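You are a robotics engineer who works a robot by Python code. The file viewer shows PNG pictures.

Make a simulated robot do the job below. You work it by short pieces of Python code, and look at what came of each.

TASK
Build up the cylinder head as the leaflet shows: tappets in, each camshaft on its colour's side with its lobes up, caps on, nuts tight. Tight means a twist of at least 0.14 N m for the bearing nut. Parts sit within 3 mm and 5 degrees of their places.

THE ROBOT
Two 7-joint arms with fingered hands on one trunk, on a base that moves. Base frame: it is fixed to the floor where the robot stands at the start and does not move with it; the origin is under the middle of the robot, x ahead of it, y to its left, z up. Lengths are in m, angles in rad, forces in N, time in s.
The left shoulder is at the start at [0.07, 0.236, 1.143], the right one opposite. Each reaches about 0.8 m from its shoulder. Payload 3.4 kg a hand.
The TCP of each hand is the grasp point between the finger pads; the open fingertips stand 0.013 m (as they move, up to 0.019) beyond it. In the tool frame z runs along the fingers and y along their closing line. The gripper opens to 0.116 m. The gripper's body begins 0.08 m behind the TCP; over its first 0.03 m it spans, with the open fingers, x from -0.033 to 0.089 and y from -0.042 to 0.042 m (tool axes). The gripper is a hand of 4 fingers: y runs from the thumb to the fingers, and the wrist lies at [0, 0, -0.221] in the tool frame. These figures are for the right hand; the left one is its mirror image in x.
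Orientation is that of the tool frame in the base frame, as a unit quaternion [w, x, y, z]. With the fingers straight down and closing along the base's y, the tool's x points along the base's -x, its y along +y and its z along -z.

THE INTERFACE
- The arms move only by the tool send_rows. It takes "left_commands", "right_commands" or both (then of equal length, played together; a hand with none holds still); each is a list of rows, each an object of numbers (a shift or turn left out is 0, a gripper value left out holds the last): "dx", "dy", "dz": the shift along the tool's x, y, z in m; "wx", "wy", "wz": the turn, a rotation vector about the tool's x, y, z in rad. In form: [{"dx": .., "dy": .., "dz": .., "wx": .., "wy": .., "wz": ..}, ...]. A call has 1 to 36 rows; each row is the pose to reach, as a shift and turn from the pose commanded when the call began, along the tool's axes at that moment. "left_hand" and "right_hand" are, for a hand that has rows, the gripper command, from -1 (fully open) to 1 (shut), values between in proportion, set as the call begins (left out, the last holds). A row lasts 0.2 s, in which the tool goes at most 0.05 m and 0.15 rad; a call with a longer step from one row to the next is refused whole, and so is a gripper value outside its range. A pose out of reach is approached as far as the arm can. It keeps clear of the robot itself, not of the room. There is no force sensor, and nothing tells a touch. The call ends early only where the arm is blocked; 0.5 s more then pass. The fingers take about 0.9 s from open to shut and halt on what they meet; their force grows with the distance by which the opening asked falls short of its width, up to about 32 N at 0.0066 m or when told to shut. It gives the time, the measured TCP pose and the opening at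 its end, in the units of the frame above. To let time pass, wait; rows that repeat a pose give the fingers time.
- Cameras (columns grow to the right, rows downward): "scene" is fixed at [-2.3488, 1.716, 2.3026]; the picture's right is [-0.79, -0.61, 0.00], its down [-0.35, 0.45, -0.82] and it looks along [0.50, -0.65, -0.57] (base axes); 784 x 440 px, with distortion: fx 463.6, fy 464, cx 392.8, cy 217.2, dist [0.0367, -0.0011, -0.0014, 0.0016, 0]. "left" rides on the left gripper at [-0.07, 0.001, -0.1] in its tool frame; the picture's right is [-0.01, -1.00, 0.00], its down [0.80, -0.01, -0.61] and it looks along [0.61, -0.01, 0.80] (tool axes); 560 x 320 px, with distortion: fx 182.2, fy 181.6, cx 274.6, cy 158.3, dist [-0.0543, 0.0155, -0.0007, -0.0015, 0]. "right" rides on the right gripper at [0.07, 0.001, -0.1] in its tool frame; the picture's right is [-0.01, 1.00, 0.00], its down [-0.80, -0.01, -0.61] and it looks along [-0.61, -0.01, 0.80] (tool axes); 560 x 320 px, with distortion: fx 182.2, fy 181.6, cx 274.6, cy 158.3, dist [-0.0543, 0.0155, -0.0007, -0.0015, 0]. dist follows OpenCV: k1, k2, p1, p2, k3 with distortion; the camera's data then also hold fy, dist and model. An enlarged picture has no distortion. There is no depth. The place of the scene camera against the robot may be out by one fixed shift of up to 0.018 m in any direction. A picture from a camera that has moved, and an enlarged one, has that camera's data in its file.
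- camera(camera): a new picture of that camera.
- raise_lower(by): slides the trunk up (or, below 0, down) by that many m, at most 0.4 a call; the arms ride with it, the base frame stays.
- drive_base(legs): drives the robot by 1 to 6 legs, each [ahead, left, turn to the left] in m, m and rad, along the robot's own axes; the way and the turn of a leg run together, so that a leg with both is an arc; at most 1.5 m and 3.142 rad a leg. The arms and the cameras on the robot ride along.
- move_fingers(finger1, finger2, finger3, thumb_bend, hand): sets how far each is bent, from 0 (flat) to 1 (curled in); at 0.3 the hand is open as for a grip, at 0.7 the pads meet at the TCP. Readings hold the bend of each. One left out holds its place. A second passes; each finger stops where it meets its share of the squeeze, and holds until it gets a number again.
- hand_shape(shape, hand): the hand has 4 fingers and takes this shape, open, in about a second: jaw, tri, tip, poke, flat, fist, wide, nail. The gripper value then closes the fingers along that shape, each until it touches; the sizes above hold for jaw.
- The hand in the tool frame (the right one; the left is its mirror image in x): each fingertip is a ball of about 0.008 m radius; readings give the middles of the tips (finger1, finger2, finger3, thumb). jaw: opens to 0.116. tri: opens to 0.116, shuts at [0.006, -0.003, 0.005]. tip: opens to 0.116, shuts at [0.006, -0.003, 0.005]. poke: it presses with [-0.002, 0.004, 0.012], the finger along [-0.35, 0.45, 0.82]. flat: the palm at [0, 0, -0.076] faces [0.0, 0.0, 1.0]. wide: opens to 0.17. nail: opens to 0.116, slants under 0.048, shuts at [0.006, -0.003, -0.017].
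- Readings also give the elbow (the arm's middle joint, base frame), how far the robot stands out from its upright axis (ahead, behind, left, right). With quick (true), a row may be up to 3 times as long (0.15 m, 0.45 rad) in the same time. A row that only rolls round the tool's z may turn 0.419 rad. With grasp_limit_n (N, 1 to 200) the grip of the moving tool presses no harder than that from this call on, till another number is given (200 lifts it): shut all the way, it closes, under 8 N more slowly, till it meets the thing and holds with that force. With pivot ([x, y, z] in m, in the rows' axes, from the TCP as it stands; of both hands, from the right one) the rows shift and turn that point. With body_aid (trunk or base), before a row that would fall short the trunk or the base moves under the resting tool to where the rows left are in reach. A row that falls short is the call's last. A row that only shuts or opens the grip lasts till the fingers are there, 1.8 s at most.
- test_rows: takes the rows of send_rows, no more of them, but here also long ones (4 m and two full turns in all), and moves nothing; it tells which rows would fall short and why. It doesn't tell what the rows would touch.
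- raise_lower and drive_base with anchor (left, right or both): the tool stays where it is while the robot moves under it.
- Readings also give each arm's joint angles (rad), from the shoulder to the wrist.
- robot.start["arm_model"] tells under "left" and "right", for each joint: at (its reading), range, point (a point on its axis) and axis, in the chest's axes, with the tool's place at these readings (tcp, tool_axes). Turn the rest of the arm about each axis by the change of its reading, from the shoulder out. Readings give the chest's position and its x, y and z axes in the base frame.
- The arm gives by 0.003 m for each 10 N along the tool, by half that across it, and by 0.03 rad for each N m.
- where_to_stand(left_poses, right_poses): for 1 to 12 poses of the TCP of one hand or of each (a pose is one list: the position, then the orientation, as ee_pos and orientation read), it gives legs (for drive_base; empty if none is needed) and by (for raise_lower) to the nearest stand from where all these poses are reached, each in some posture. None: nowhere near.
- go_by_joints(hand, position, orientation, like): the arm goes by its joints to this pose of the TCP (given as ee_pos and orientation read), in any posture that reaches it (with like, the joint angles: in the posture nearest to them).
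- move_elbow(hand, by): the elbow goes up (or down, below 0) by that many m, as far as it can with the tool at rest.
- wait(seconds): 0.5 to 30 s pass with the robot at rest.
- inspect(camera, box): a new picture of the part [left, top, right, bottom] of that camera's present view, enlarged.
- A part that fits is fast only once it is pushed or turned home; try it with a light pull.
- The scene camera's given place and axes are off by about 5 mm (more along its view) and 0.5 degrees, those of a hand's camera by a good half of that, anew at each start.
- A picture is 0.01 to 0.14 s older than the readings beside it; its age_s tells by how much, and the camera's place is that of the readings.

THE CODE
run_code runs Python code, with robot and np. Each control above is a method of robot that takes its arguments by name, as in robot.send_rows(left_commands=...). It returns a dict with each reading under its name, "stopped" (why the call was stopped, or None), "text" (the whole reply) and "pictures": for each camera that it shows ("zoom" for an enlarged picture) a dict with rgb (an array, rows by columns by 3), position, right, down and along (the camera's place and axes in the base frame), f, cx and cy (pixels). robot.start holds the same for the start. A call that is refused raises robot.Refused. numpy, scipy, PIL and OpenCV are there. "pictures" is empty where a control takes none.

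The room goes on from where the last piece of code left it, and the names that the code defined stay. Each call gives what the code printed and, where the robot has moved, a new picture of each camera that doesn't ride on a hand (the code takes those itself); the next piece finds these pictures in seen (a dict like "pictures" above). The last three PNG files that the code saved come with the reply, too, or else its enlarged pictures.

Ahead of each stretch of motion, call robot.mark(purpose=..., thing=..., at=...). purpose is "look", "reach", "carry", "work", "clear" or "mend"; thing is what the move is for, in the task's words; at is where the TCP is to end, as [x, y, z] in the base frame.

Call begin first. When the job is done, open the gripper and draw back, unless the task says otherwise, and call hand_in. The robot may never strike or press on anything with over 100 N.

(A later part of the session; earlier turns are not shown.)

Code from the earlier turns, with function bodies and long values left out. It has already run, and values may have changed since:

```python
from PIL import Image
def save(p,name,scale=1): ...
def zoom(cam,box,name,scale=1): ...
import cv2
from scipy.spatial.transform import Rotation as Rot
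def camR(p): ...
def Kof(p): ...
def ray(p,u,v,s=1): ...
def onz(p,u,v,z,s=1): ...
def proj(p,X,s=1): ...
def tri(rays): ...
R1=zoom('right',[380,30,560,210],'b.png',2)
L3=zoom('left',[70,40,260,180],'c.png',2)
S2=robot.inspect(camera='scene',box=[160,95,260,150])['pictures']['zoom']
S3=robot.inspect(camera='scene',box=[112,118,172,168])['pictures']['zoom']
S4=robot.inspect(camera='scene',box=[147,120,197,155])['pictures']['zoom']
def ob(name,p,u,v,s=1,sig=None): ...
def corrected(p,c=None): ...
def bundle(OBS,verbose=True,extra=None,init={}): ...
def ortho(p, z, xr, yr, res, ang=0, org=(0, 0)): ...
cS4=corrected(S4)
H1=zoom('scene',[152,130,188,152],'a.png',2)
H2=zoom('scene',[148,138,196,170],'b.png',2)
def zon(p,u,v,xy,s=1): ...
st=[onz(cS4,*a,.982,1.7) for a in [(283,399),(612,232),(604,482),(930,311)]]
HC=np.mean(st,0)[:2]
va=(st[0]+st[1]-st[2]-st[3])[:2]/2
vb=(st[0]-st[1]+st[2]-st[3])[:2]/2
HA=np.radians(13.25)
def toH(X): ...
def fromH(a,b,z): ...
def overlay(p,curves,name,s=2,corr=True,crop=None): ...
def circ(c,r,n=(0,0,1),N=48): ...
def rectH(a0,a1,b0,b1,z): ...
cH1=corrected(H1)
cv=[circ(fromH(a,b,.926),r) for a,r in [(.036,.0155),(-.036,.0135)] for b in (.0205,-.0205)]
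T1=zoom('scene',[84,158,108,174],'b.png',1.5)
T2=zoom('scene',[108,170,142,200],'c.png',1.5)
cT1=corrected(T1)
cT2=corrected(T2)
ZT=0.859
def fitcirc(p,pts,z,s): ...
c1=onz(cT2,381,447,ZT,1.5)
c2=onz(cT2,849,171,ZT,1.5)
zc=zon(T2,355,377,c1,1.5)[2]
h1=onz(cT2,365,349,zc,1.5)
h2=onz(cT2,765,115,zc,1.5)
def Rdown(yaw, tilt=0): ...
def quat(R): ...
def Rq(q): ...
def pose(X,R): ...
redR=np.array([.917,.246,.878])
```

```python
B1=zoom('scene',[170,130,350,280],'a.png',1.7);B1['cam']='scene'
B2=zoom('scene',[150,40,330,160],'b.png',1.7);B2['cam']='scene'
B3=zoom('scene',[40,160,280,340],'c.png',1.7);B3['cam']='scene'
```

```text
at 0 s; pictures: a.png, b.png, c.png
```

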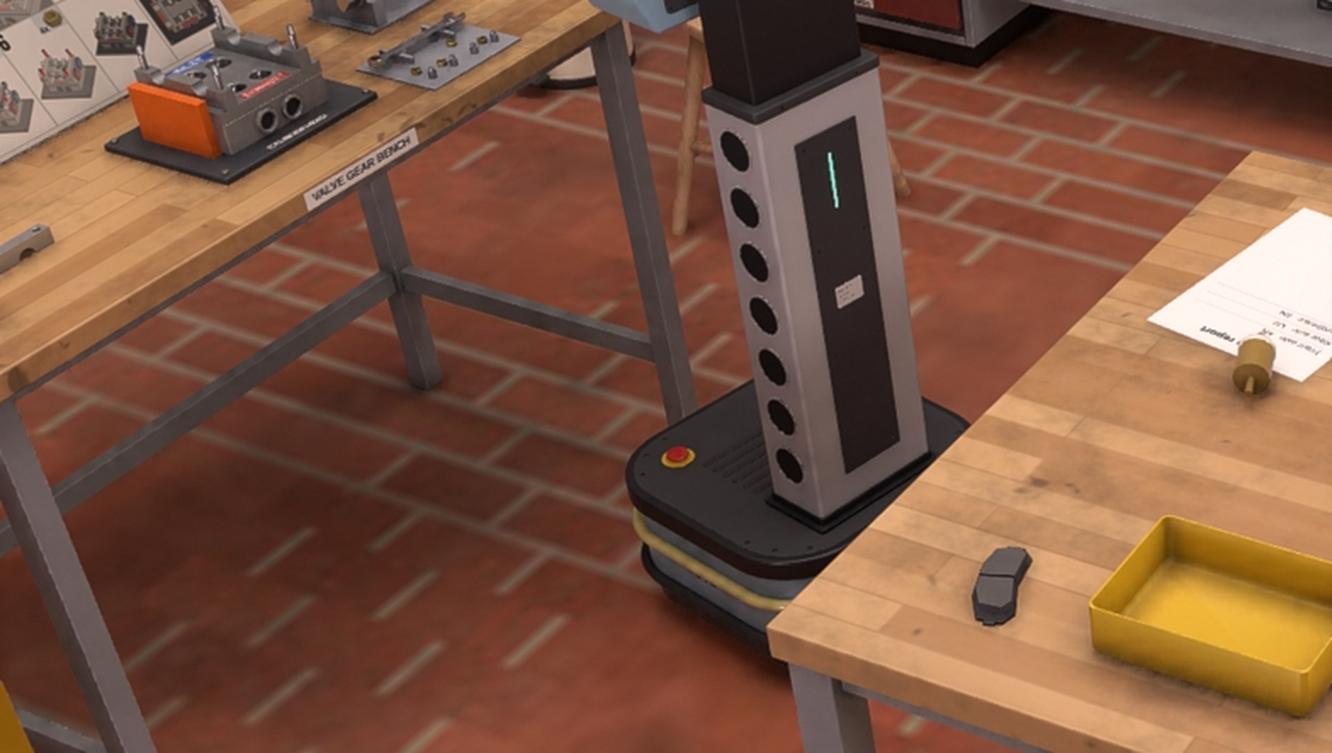

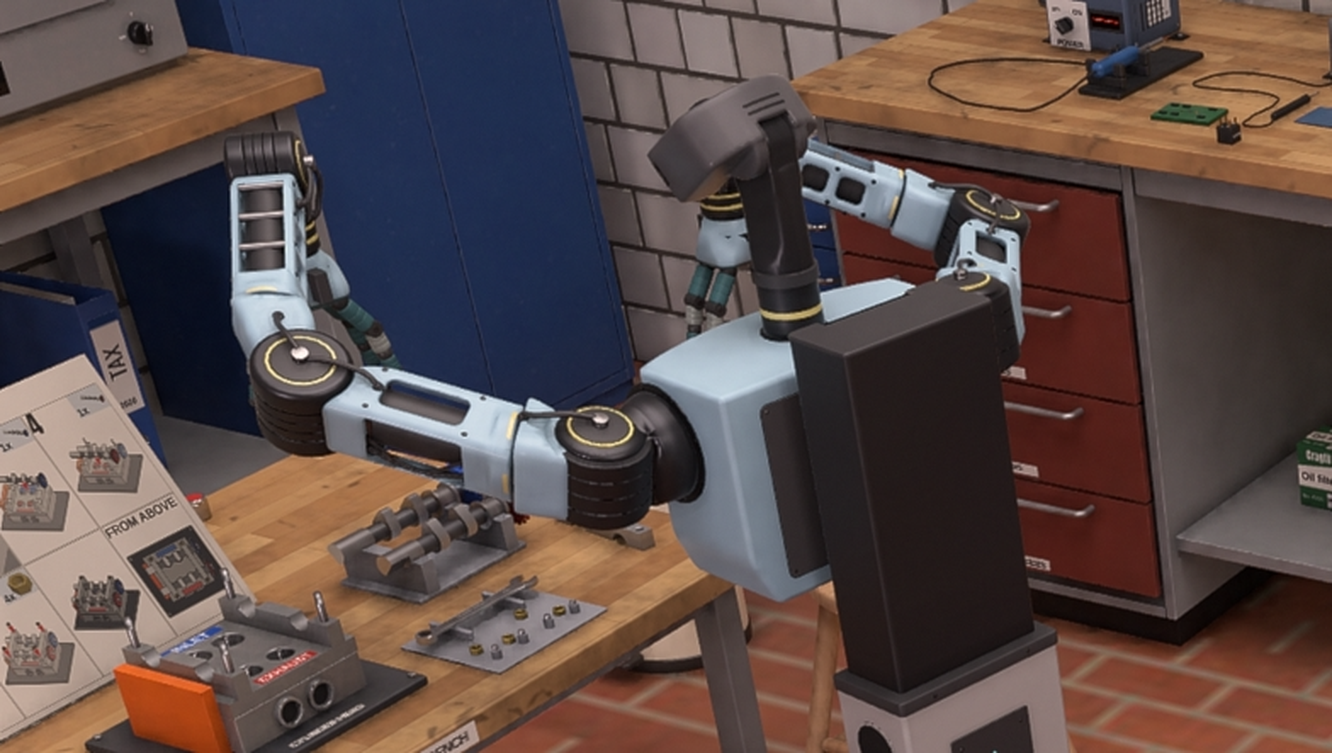

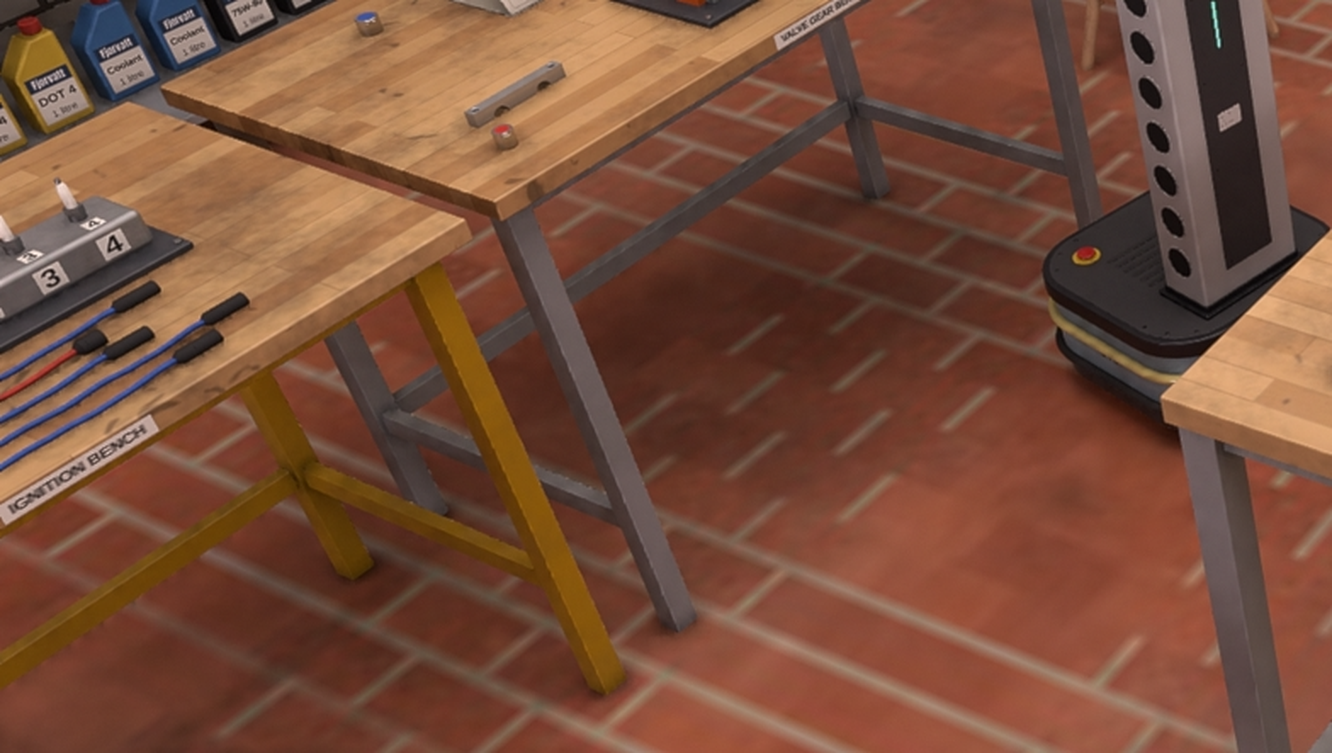

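```python
cB1,cB2,cB3=corrected(B1),corrected(B2),corrected(B3)
def uv_(X): c,s=np.cos(HA),np.sin(HA); return np.array([c*X[0]+s*X[1],-s*X[0]+c*X[1],X[2]])
def xy_(u,v,z=0): c,s=np.cos(HA),np.sin(HA); return np.array([c*u-s*v,s*u+c*v,z])
print('leg near left',uv_(onz(cB3,678,632,0,1.7)),'far right',uv_(onz(cB1,422,391,0,1.7)),'far left',uv_(onz(cB3,440,517,0,1.7)))
print('corner NL',uv_(onz(cB3,496,205,ZT,1.7)),'FL',uv_(onz(cB3,162,87,ZT,1.7)))
print('right edge',uv_(onz(corrected(R1),382,118,ZT,2)),uv_(onz(corrected(R1),371,436,ZT,2)))
print('leg near right top',uv_(onz(cB1,610,35,0.815,1.7)))
def boxc(lo,hi):
    import itertools
    cs=[]
    for ax in range(3):
        o=[i for i in range(3) if i!=ax]
        for s in itertools.product((0,1),(0,1)):
            a=np.zeros(3);b=np.zeros(3);a[ax]=lo[ax];b[ax]=hi[ax]
            for k,i in enumerate(o): a[i]=b[i]=(lo,hi)[s[k]][i]
            cs.append(np.array([a,b]))
    return cs
overlay(B1,boxc([-.26,-.26,0],[.26,.26,.2])+[(c,(255,255,0)) for c in boxc([-.15,-.12,.2],[-.03,.12,.85])],'a.png',1.7)
overlay(B2,boxc([-.03,-.17,.97],[.15,.17,1.22]),'b.png',1.7)
print('stool legs',onz(cB1,680,235,0,1.7),onz(cB1,903,195,0,1.7))
print('leaflet',uv_(onz(corrected(S3),398,680,ZT,1.7)),uv_(onz(corrected(S3),70,596,ZT,1.7)),uv_(onz(corrected(S2),195,556,ZT,1.7)))
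LF=robot.inspect(camera='scene',box=[100,90,180,150])['pictures']['zoom'];LF['cam']='scene'
def onplane(p,u,v,n,d,s=1):
    o,r=ray(corrected(p),u,v,s); n=np.array(n); return o+r*(d-o@n)/(r@n)
vl=uv_(onz(corrected(S3),398,680,ZT,1.7))[1]
print('leaflet top',uv_(onplane(LF,52,375,xy_(0,1),vl,1.7)))
```

```text
leg near left [0.3613 0.9122 0.    ] far right [ 0.9306 -0.1427  0.    ] far left [0.9254 0.8903 0.    ]
corner NL [0.3058 0.9529 0.859 ] FL [0.9808 0.9459 0.859 ]
right edge [ 0.4028 -0.212   0.859 ] [ 0.5728 -0.2134  0.859 ]
leg near right top [ 0.3179 -0.1118  0.815 ]
stool legs [ 1.0074 -0.5418  0.    ] [ 0.7858 -0.9127  0.    ]
leaflet [0.7047 0.5901 0.859 ] [0.8914 0.5975 0.859 ] [0.7198 0.1673 0.859 ]
leaflet top [0.8627 0.5901 1.1177]
at 0 s; pictures: a.png, b.png
```

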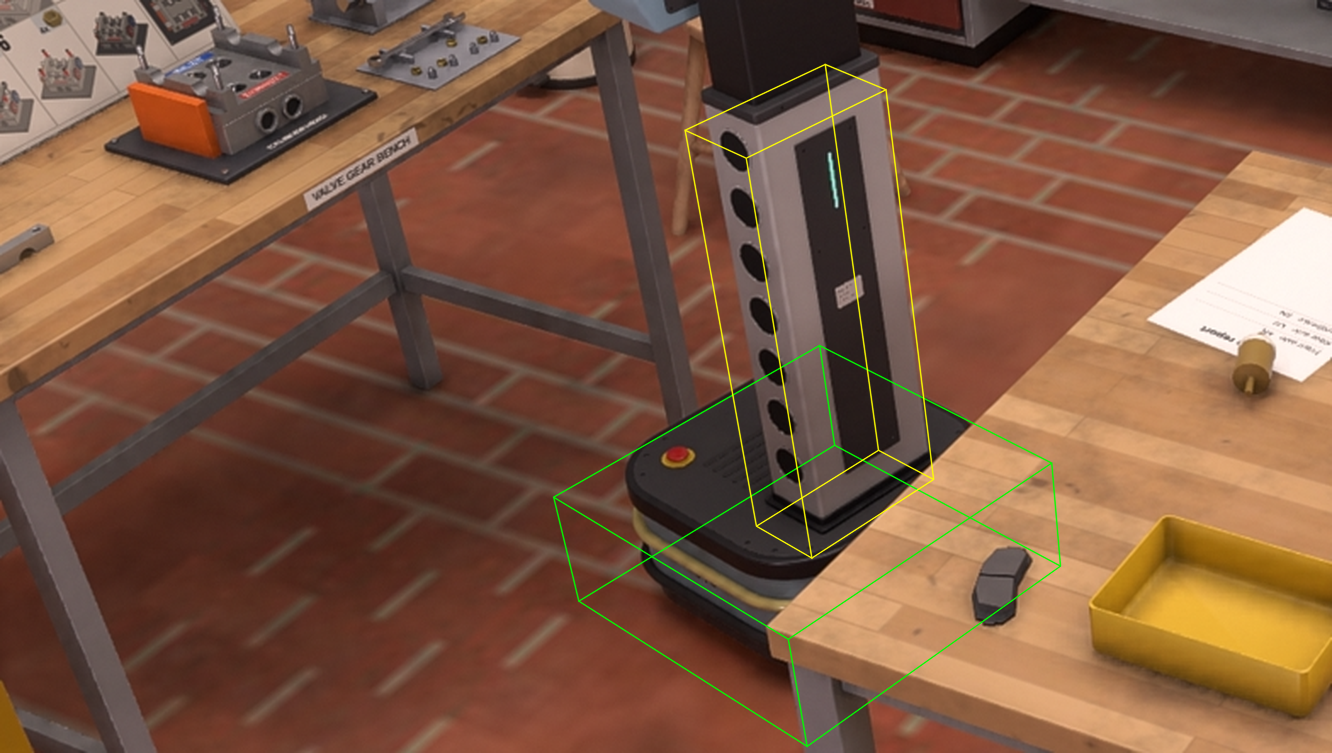

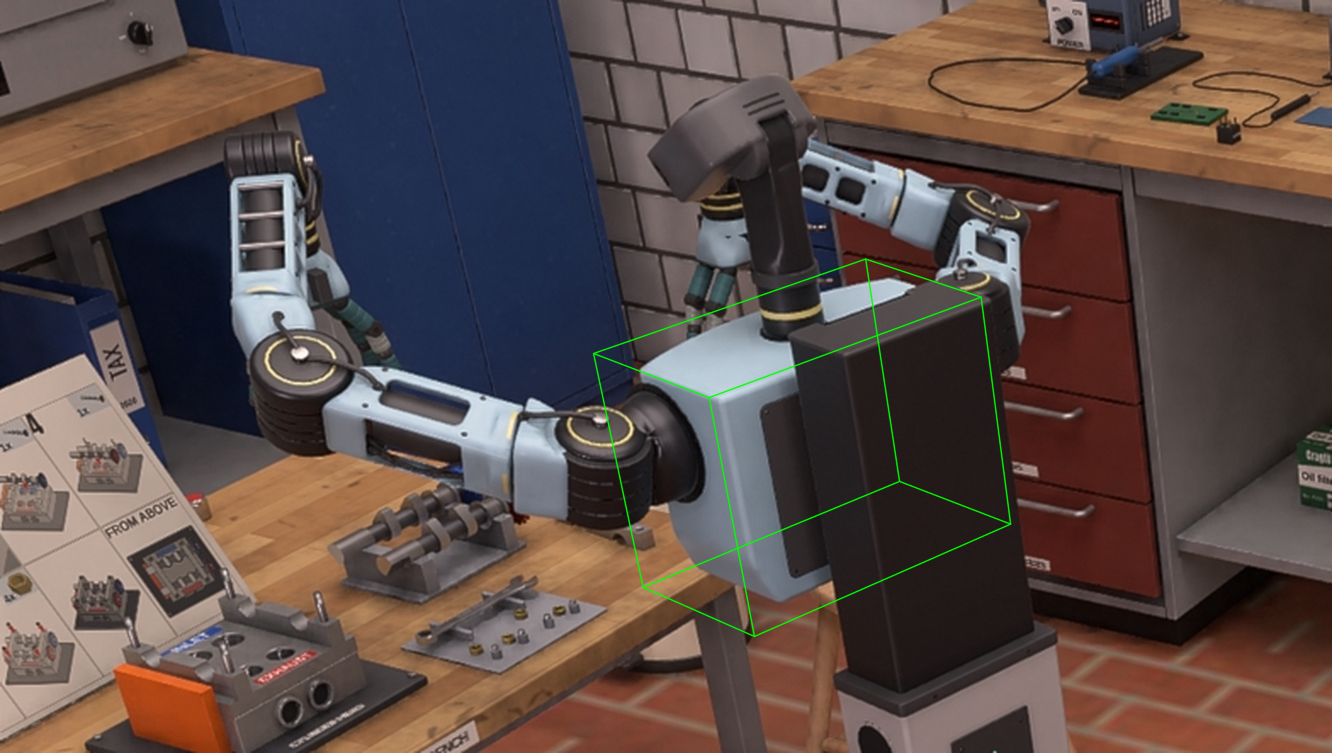

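```python
robot.mark(purpose='reach',thing='red tappet at the far edge',at=[.917,.246,.884])
r=robot.hand_shape(shape='tri',hand='right'); print(r['text'])
p=robot.camera(camera='right')['pictures']['right'];p['cam']='right';save(p,'a.png',2)
```

```text
time_s: 0.9
left_ee_pos: [0.5146, 0.259, 1.1342]
left_orientation: [0.0, 0.0, 1.0, -0.001]
left_opening: 0.116
left_shape: jaw
left_bend: [0.3, 0.3, 0.3, 0.3]
left_fingertips: [[-0.0191, 0.0663, 0.0049], [0.0192, 0.0664, 0.0049], [0.0189, -0.0658, 0.005], [-0.0191, -0.0664, 0.0054]]
left_joint angles: [1.911, 0.742, -1.401, 1.33, -1.407, 2.014, -0.923]
left_elbow: [0.2761, 0.4023, 1.2231]
right_ee_pos: [0.4653, -0.2322, 1.052]
right_orientation: [-0.001, 0.0, 1.0, 0.0]
right_opening: 0.116
right_shape: tri
right_bend: [0.3, 0.3, 0.3, 0.3]
right_fingertips: [[0.0193, 0.0661, 0.0046], [-0.0191, 0.0665, 0.005], [-0.0197, -0.0672, 0.0049], [0.0195, -0.0658, 0.0047]]
right_joint angles: [1.503, 0.864, -1.077, 1.758, -1.532, 2.012, 2.461]
right_elbow: [0.2643, -0.4286, 1.1439]
trunk travel left (down, up): [-0.65, 0.29]
robot x, y, heading: [0.0025, -0.001, -0.001]
stands out: [0.61, 0.263, 0.468, 0.503]
chest position: [0.0041, 0.001, 1.1431]
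chest axes: [[1.0, 0.0, -0.003], [0.0, 1.0, 0.0], [0.003, 0.0, 1.0]]
at 1 s; pictures: scene, a.png
```

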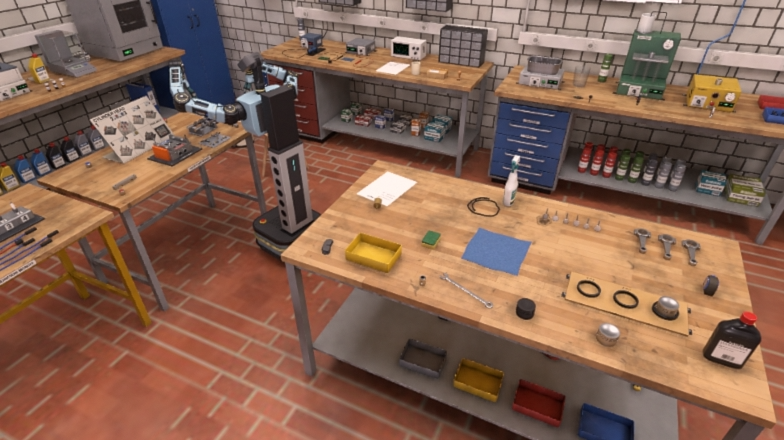

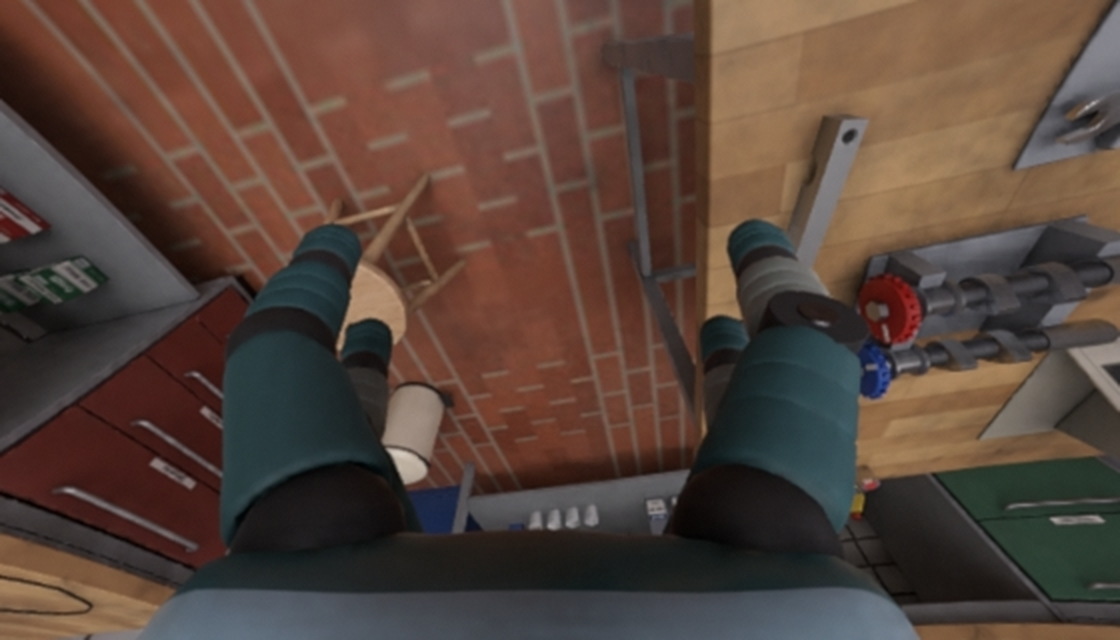

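```python
from scipy.spatial.transform import Slerp
from scipy.interpolate import PchipInterpolator
ST=dict(r)
def upd(r):
    for k,v in r.items():
        if k not in('pictures',): ST[k]=v
    if r.get('stopped'): print('STOPPED:',r['stopped'])
    return r
def cur(h): return np.array(ST[h+'_ee_pos'],float),Rq(ST[h+'_orientation'])
def gcmd(opening): return float(np.clip(1-2*opening/0.116,-1,1))
def mkrows(h,poses,base=None):
    p0,R0=base if base is not None else cur(h); rows=[]
    for p,R in poses:
        d=R0.T@(np.array(p)-p0); w=Rot.from_matrix(R0.T@R).as_rotvec()
        rows.append(dict(dx=float(d[0]),dy=float(d[1]),dz=float(d[2]),wx=float(w[0]),wy=float(w[1]),wz=float(w[2])))
    return rows
def path(h,wps,v=0.04,w=0.135,ease=True,base=None,n=None):
    """smooth path through waypoints [(p,R)]; v, w: top step per row"""
    p0,R0=base if base is not None else cur(h)
    ps=[p0]+[np.array(a[0],float) for a in wps]; Rs=[R0]
    for a in wps: Rs.append(a[1] if a[1] is not None else Rs[-1])
    seg=[max(np.linalg.norm(ps[i+1]-ps[i])/v,Rot.from_matrix(Rs[i].T@Rs[i+1]).magnitude()/w,1e-3) for i in range(len(wps))]
    T=np.r_[0,np.cumsum(seg)]
    fp=PchipInterpolator(T,np.array(ps)) if len(ps)>2 else (lambda t: ps[0]+np.outer(np.atleast_1d(t)/T[-1],ps[1]-ps[0]))
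    fr=Slerp(T,Rot.from_matrix(np.array(Rs)))
    tt=np.linspace(0,T[-1],400); PP=fp(tt); RR=fr(tt)
    ds=np.maximum(np.linalg.norm(np.diff(PP,axis=0),axis=1)/v,(RR[:-1].inv()*RR[1:]).magnitude()/w)+1e-9
    S=np.r_[0,np.cumsum(ds)]; L=S[-1]
    N=int(np.ceil(L+(1.0 if ease and L>1 else 0))) if n is None else n
    N=max(N,1)
    wt=np.ones(N)
    if ease and N>=3: wt[0]=.6;wt[-1]=.4
    s=np.cumsum(wt)/wt.sum()*L; t=np.clip(np.interp(s,S,tt),0,T[-1]); t[-1]=T[-1]
    return list(zip(fp(t),fr(t).as_matrix()))
def send(h,poses,grip=None,base=None,**kw):
    a={h+'_commands':mkrows(h,poses,base)}
    if grip is not None: a[h+'_hand']=grip
    a.update(kw); return upd(robot.send_rows(**a))
def go(h,wps,grip=None,v=0.04,w=0.135,**kw):
    ps=path(h,wps,v,w); r=send(h,ps,grip,**kw); p,R=cur(h)
    print(h,'at',p,'err mm',np.round((p-ps[-1][0])*1000,1),'deg',np.round(np.degrees(Rot.from_matrix(R@ps[-1][1].T).as_rotvec()),2),'open',ST[h+'_opening'],'q',ST[h+'_joint angles'],'t',ST['time_s'])
    return r
def test(h,wps,**kw):
    r=robot.test_rows(**{h+'_commands':mkrows(h,path(h,wps,**kw))}); print(r['text']); return r
def shot(cam,box=None,name=None,s=2):
    if box is None: p=robot.camera(camera=cam)['pictures'][cam]
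    else: p=robot.inspect(camera=cam,box=[int(round(b)) for b in box])['pictures']['zoom']
    p['cam']=cam
    if name: save(p,name,s)
    return p
upd(robot.raise_lower(by=0.08)); print(ST['text'])
p=shot('scene',[160,95,260,150],'a.png',1.7)
p=shot('right',None,'b.png')
```

```text
time_s: 2.6
left_ee_pos: [0.514, 0.2584, 1.2124]
left_orientation: [0.0, 0.0, 1.0, -0.001]
left_opening: 0.116
left_shape: jaw
left_bend: [0.3, 0.3, 0.3, 0.3]
left_fingertips: [[-0.0191, 0.0663, 0.0049], [0.0192, 0.0664, 0.0049], [0.0189, -0.0658, 0.005], [-0.0191, -0.0664, 0.0054]]
left_joint angles: [1.902, 0.744, -1.395, 1.333, -1.412, 2.012, -0.922]
left_elbow: [0.2758, 0.402, 1.301]
right_ee_pos: [0.464, -0.2328, 1.1288]
right_orientation: [-0.001, 0.0, 1.0, 0.0]
right_opening: 0.116
right_shape: tri
right_bend: [0.3, 0.3, 0.3, 0.3]
right_fingertips: [[0.0193, 0.0661, 0.0046], [-0.0191, 0.0665, 0.005], [-0.0197, -0.0672, 0.0049], [0.0195, -0.0658, 0.0047]]
right_joint angles: [1.497, 0.867, -1.079, 1.761, -1.534, 2.007, 2.461]
right_elbow: [0.2682, -0.4265, 1.2246]
trunk travel left (down, up): [-0.73, 0.21]
robot x, y, heading: [0.0025, -0.001, -0.001]
stands out: [0.611, 0.263, 0.469, 0.503]
chest position: [0.005, 0.0009, 1.224]
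chest axes: [[1.0, 0.0, -0.0033], [0.0, 1.0, 0.0], [0.0033, 0.0, 1.0]]
at 3 s; pictures: scene, a.png, b.png
```

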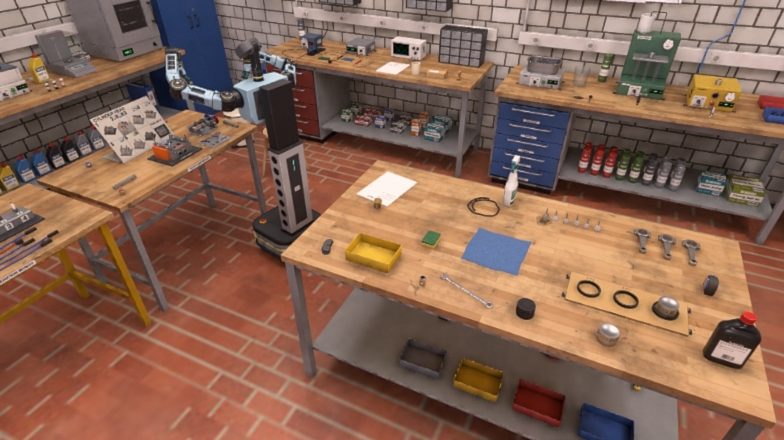

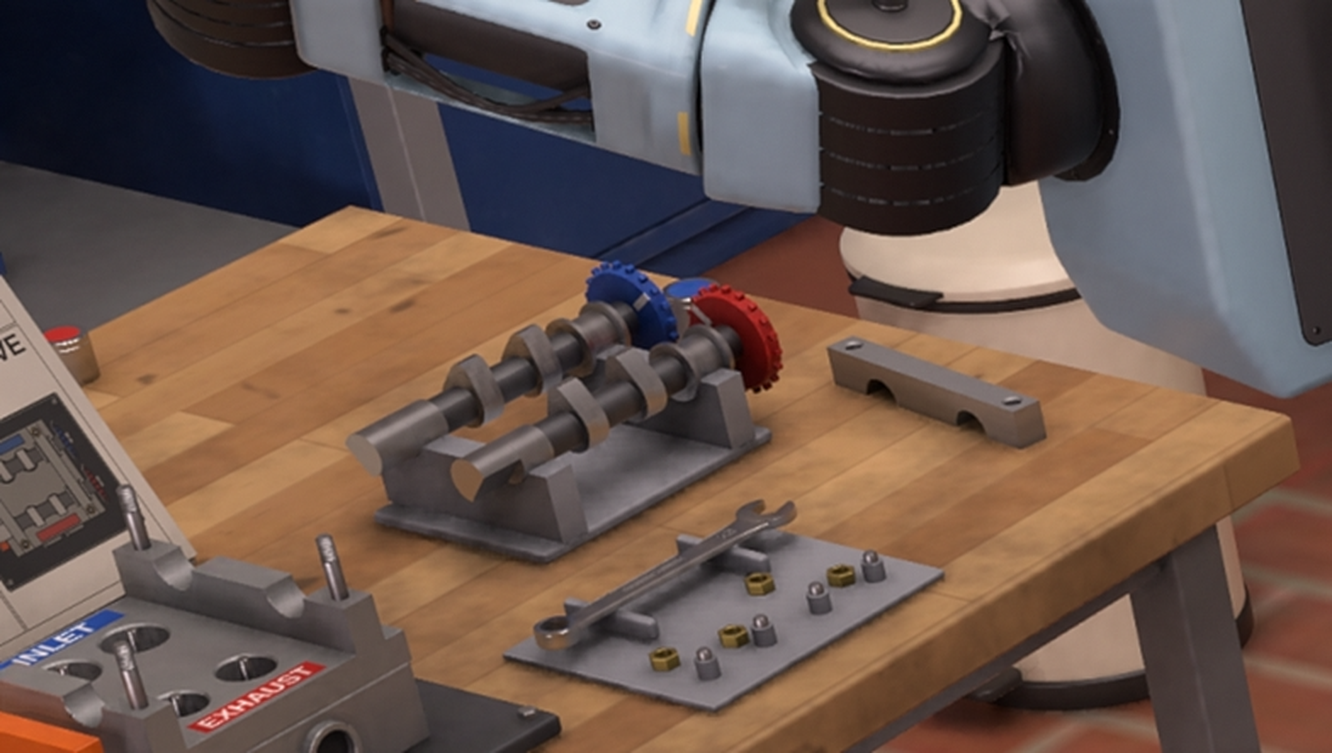

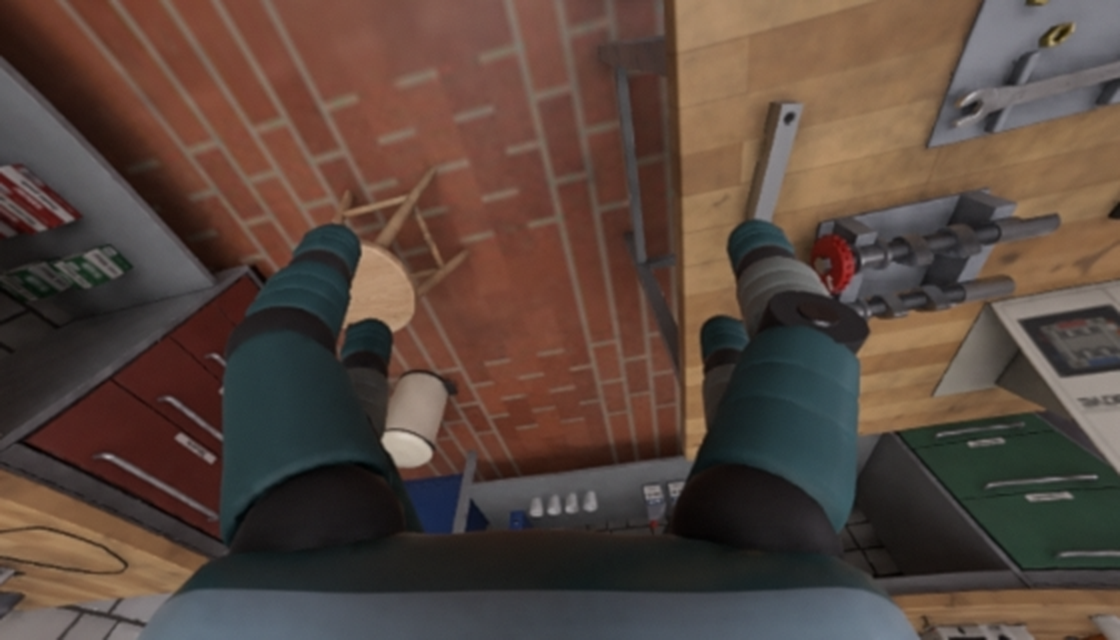

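```python
S8=p8=shot('scene',[160,95,260,150])
blueR=onz(corrected(S8),688,289,.884,1.7);print('blueR',blueR,uv_(blueR))
print('capR',uv_(onz(corrected(S8),1012,400,.881,1.7)),uv_(onz(corrected(S8),853,345,.881,1.7)))
C1=shot('scene',[184,110,222,137],'a.png',2)
C2=shot('scene',[198,111,222,126],'b.png',2)
C3=shot('scene',[184,120,204,134],'c.png',2)
```

```text
blueR [0.7015 0.0002 0.884 ] [ 0.6829 -0.1606  0.884 ]
capR [ 0.4293 -0.1269  0.881 ] [ 0.5547 -0.1461  0.881 ]
at 3 s; pictures: a.png, b.png, c.png
```

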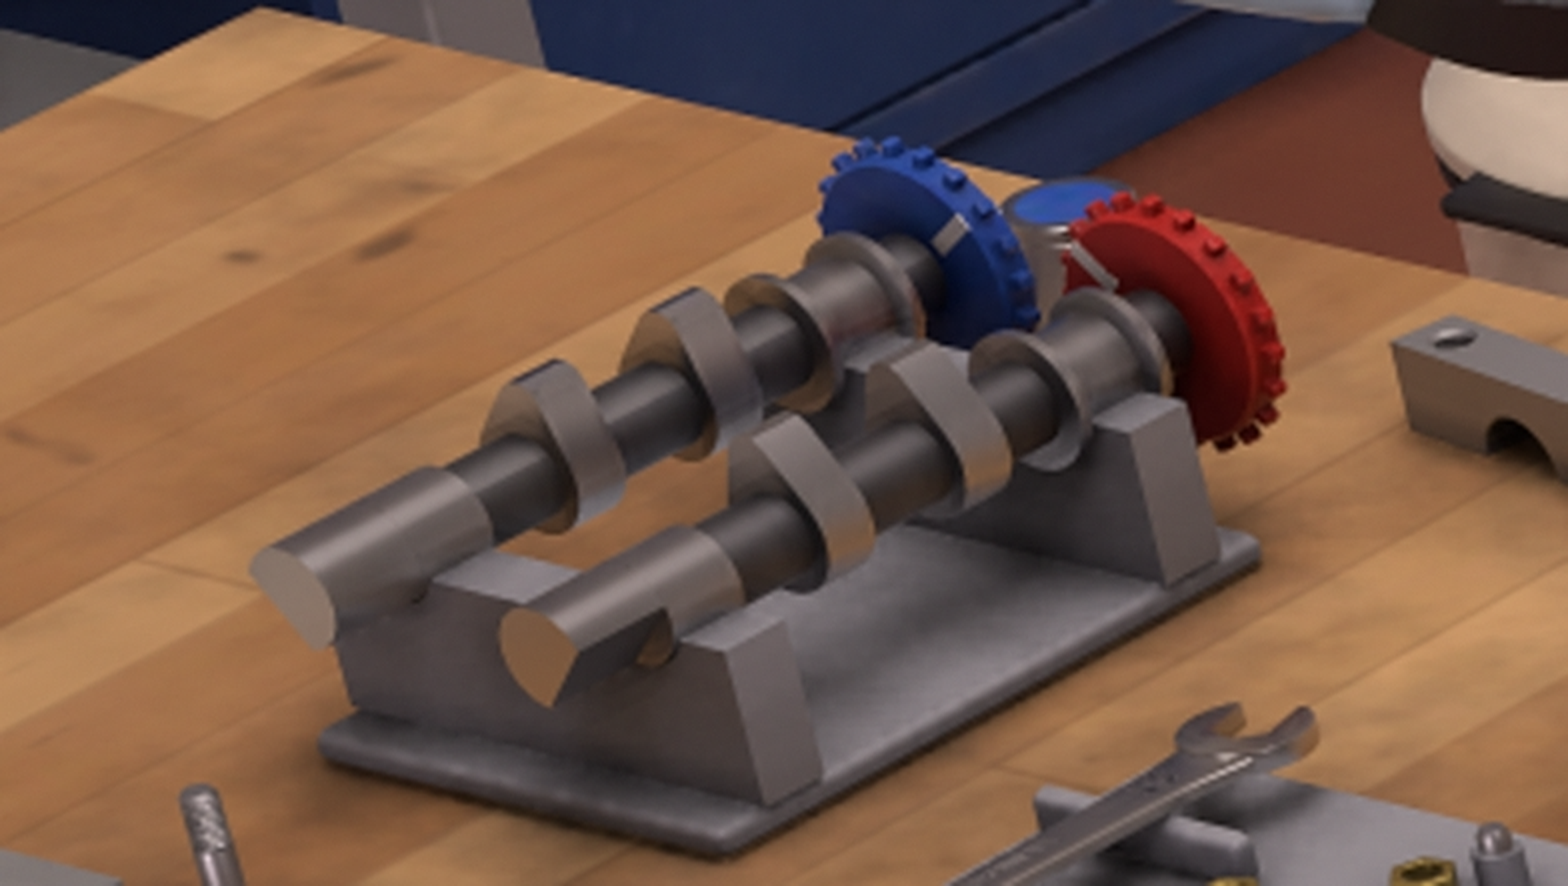

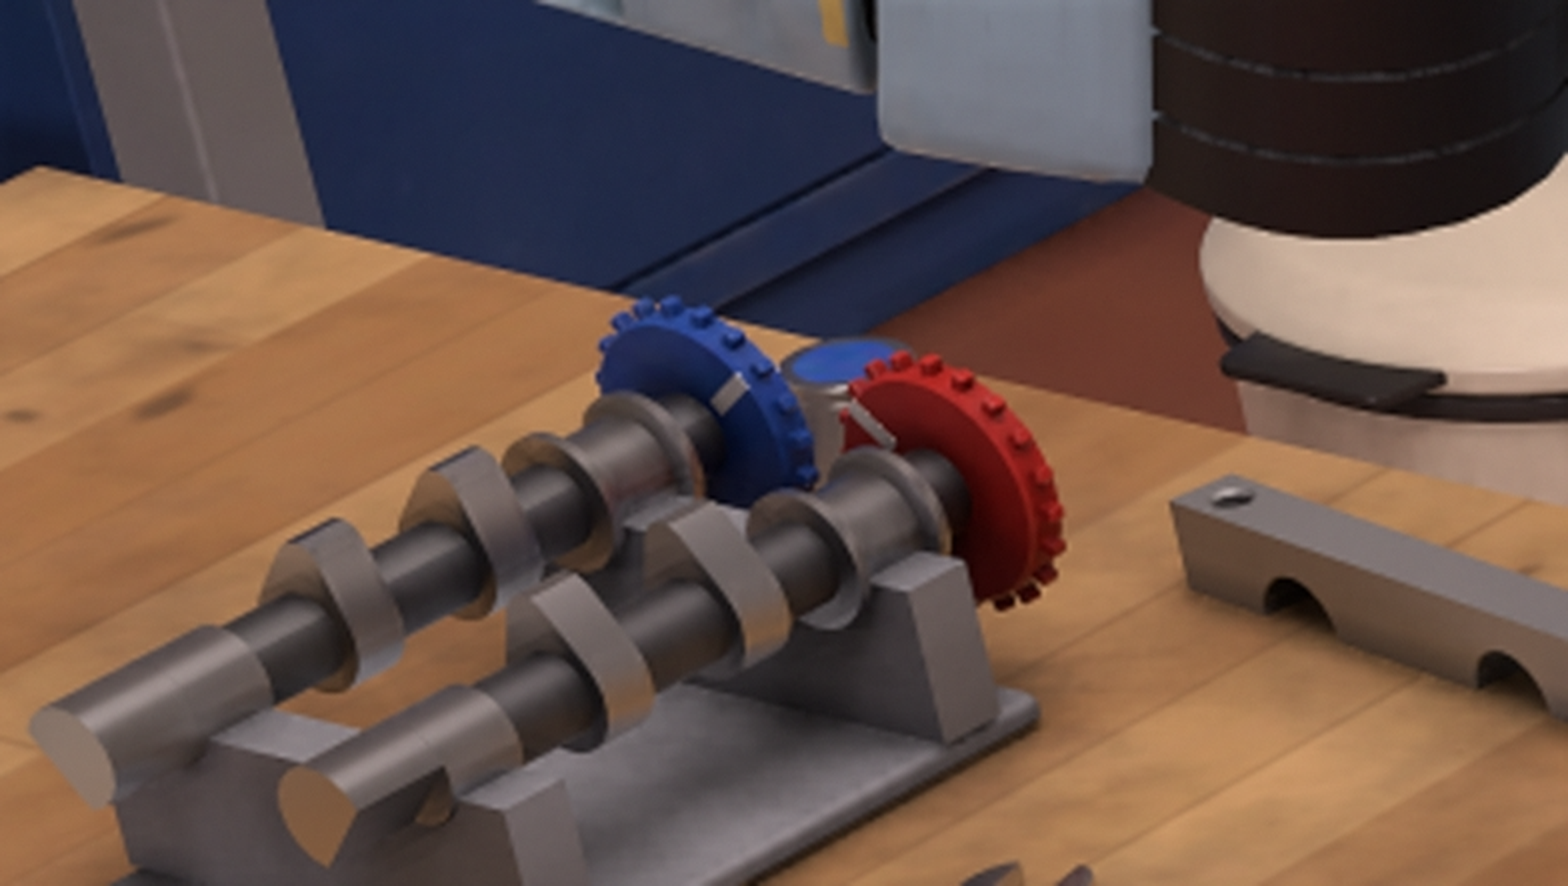

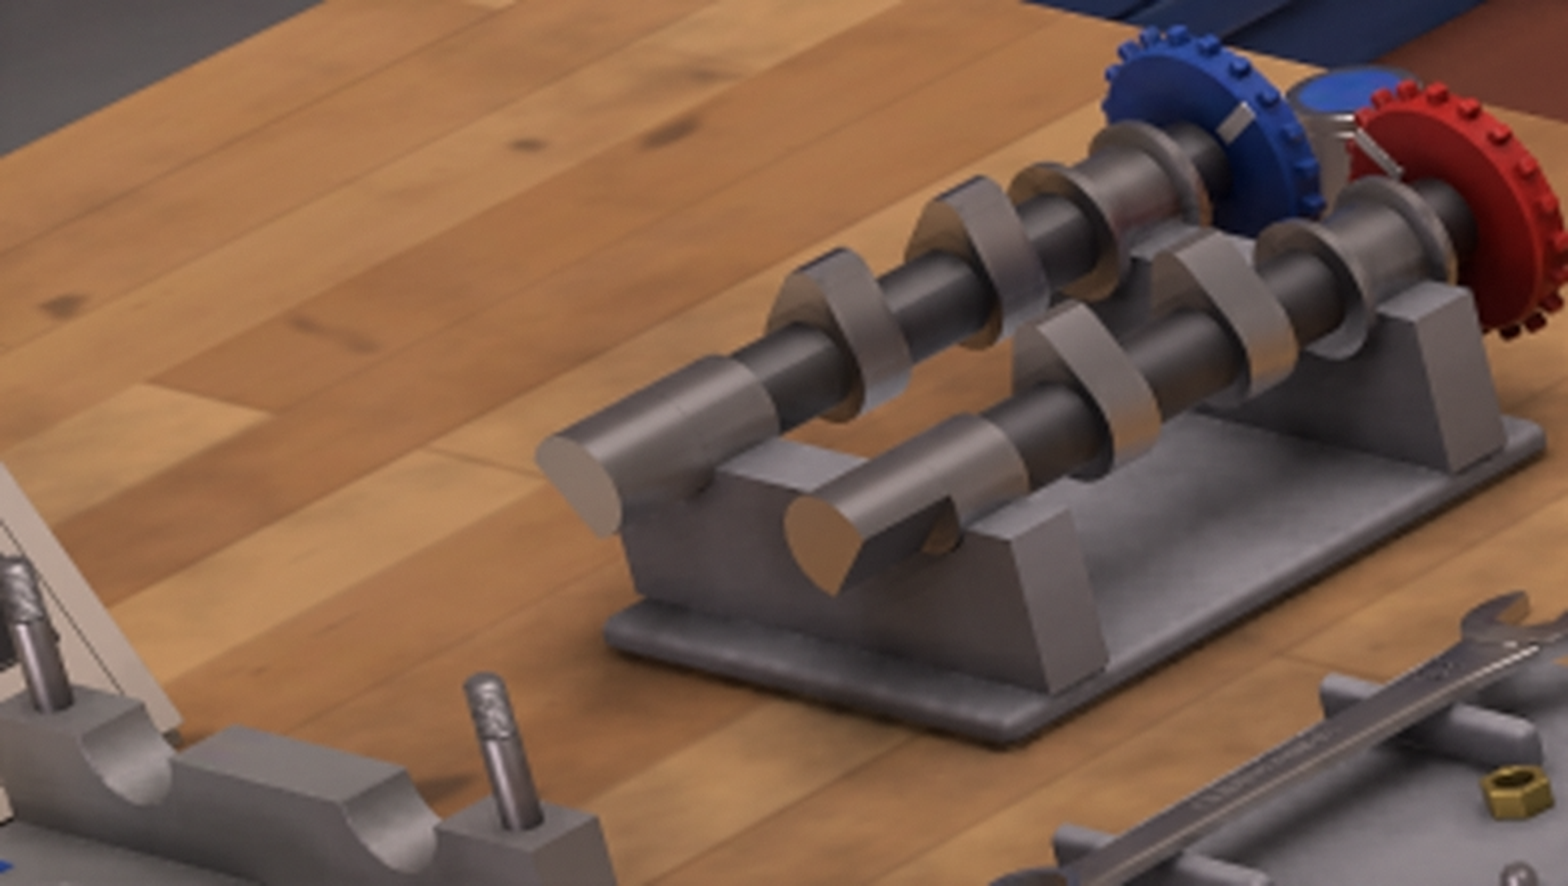

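```python
def basepose(): return np.array(ST['robot x, y, heading'],float)
def leg_to(u,v,yaw):
    b=basepose(); X=xy_(u,v)[:2]; th=HA+yaw-b[2]
    c,s=np.cos(b[2]),np.sin(b[2]); d=np.array([[c,s],[-s,c]])@(X-b[:2])
    if abs(th)>1e-6:
        V=np.array([[np.sin(th),-(1-np.cos(th))],[1-np.cos(th),np.sin(th)]])/th; d=np.linalg.solve(V,d)
    return [float(d[0]),float(d[1]),float(th)]
def asif(p,R,u,v,yaw):
    """pose that the hand must have now, so that it is at (p,R) after driving to the stand"""
    b=basepose(); Rz=Rot.from_euler('z',b[2]-(HA+yaw)).as_matrix()
    return Rz@(np.array(p)-xy_(u,v))+np.array([b[0],b[1],0]),Rz@R
S1s=(0.245,0.20,np.radians(25))
redR=np.array([.917,.246,.884])
Rg=Rdown(HA+np.pi/2)
hov=asif(redR+[0,0,.125]-xy_(.02,0),Rg,*S1s); gr=asif(redR,Rg,*S1s)
print(hov[0],gr[0],leg_to(*S1s))
test('right',[hov,gr])
S2s=(0.245,0.47,np.radians(-8))
blueL=np.array([.668,.8885,.884])
test('left',[asif(blueL+[0,0,.125],Rg,*S2s),asif(blueL,Rg,*S2s)])
```

```text
[ 0.5498 -0.4453  1.009 ] [ 0.5679 -0.4538  0.884 ] [0.2670080488604301, 0.1790835367631722, 0.668588438887831]
every row is in reach
right fingertips at the last pose, as now bent (base frame): [[0.501, -0.444, 0.882], [0.517, -0.409, 0.882], [0.636, -0.465, 0.882], [0.62, -0.499, 0.882]]
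every row is in reach
left fingertips at the last pose, as now bent (base frame): [[0.503, 0.333, 0.88], [0.508, 0.295, 0.88], [0.639, 0.313, 0.88], [0.634, 0.351, 0.88]]
at 3 s; pictures: scene
```

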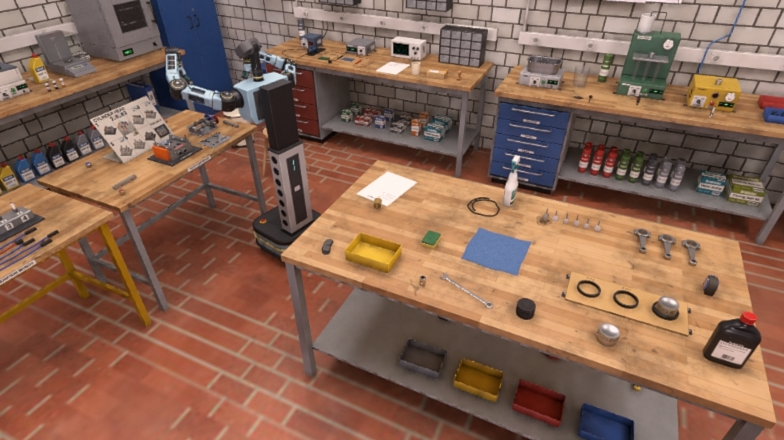

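```python
robot.mark(purpose='reach',thing='red tappet at the far edge',at=[.917,.246,.884])
go('right',[hov],grip=gcmd(.05))
print(ST['right_fingertips'],ST['right_bend'],ST['right_elbow'])
RA=shot('right',None,'a.png')
p=shot('scene',[230,50,320,120],'b.png',1.5)
```

```text
right at [ 0.5501 -0.4445  1.0122] err mm [0.3 0.8 3.2] deg [ 0.1   0.06 -0.17] open 0.0491 q [1.466, 0.995, -1.36, 1.117, -1.676, 1.655, 0.552] t 6.0
[[0.0195, 0.0325, 0.0041], [-0.0191, 0.0327, 0.0041], [-0.0185, -0.033, 0.0044], [0.0194, -0.0332, 0.0045]] [0.53, 0.53, 0.53, 0.53] [0.2401, -0.4484, 1.2131]
at 6 s; pictures: scene, a.png, b.png
```

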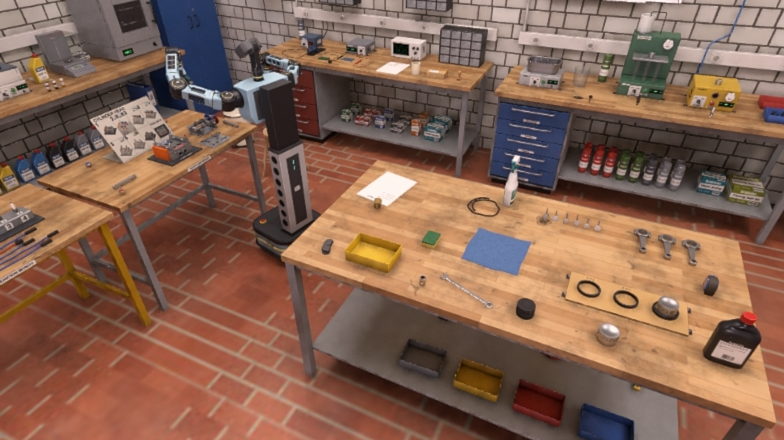

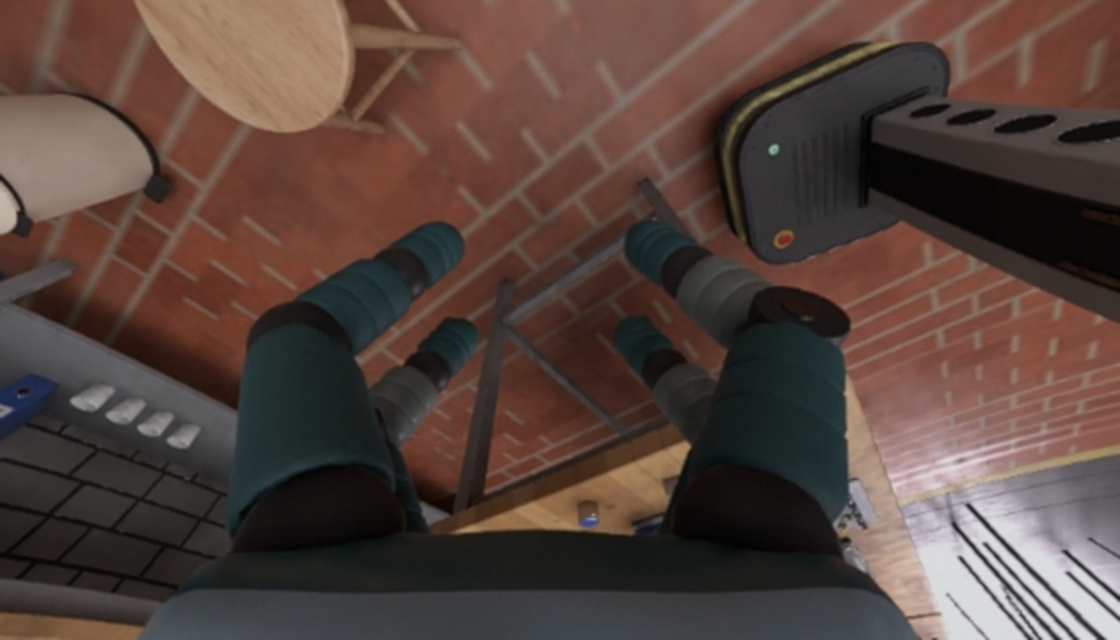

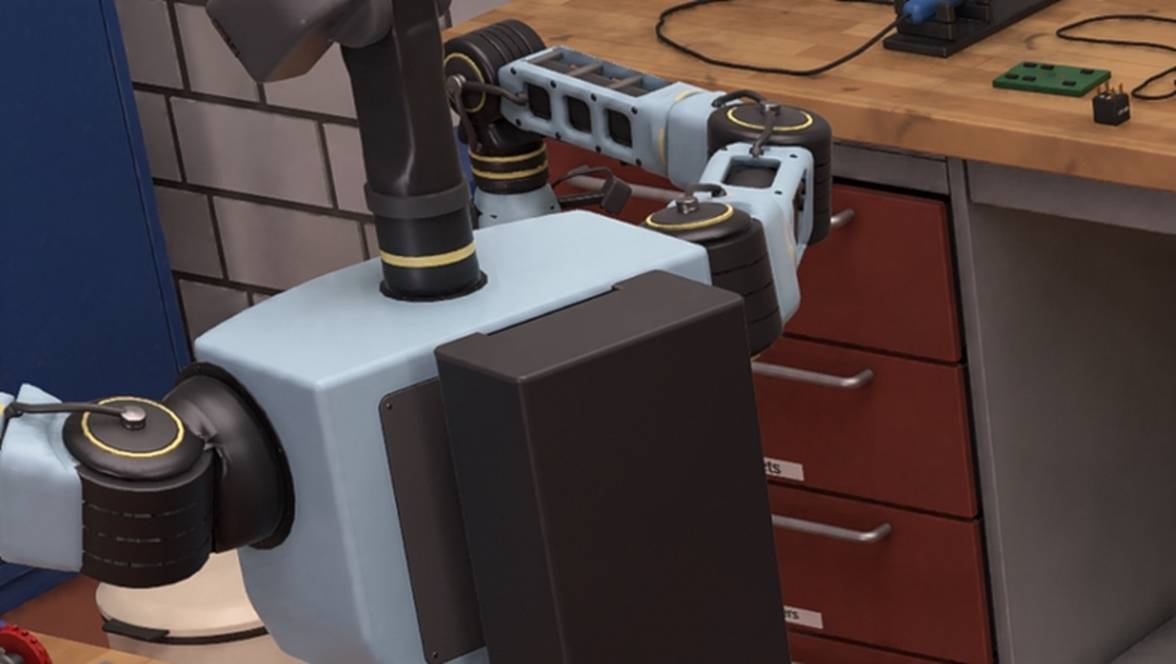

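```python
def shot(cam,box=None,name=None,s=2):
    if box is None: r=robot.camera(camera=cam); p=r['pictures'][cam]
    else: r=robot.inspect(camera=cam,box=[int(round(b)) for b in box]); p=r['pictures']['zoom']
    p['cam']=cam
    if cam!='scene':
        p['tcp']=cur(cam); p['tips']=np.array(ST[cam+'_fingertips'])
    if name: save(p,name,s)
    return p
def balls(p,h=None,r=.008,tips=None):
    h=h or p['cam']; t,R=p['tcp'] if h==p['cam'] else cur(h); out=[]
    for b in (tips if tips is not None else (p['tips'] if h==p['cam'] else ST[h+'_fingertips'])):
        c=t+R@np.array(b); n=c-corrected(p)['position']; d=np.linalg.norm(n)
        out.append(circ(c-n*(r/d)**2,r*np.sqrt(1-(r/d)**2),n))
    return out
FA=shot('right',[180,95,370,200]); overlay(FA,balls(FA),'a.png',2.5)
FL=shot('left',[135,90,415,200]); overlay(FL,balls(FL),'b.png',2.5)
for p in (FA,FL):
    t,R=p['tcp']; print(R.T@(p['position']-t), R.T@camR(p))
r=robot.inspect(camera='left',box=[135,90,415,200]);print(r.keys())
```

```text
[ 0.0702  0.0004 -0.1005] [[-0.0088 -0.7949 -0.6067]
 [ 1.     -0.0065 -0.0059]
 [ 0.0007 -0.6067  0.7949]]
[-0.069  -0.0003 -0.0982] [[-0.0088  0.794   0.6079]
 [-1.     -0.0081 -0.0039]
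 [ 0.0018 -0.6079  0.794 ]]
dict_keys(['stopped', 'text', '1.94 times; it has an f, cx and cy of its own', 'pictures'])
at 6 s; pictures: a.png, b.png
```

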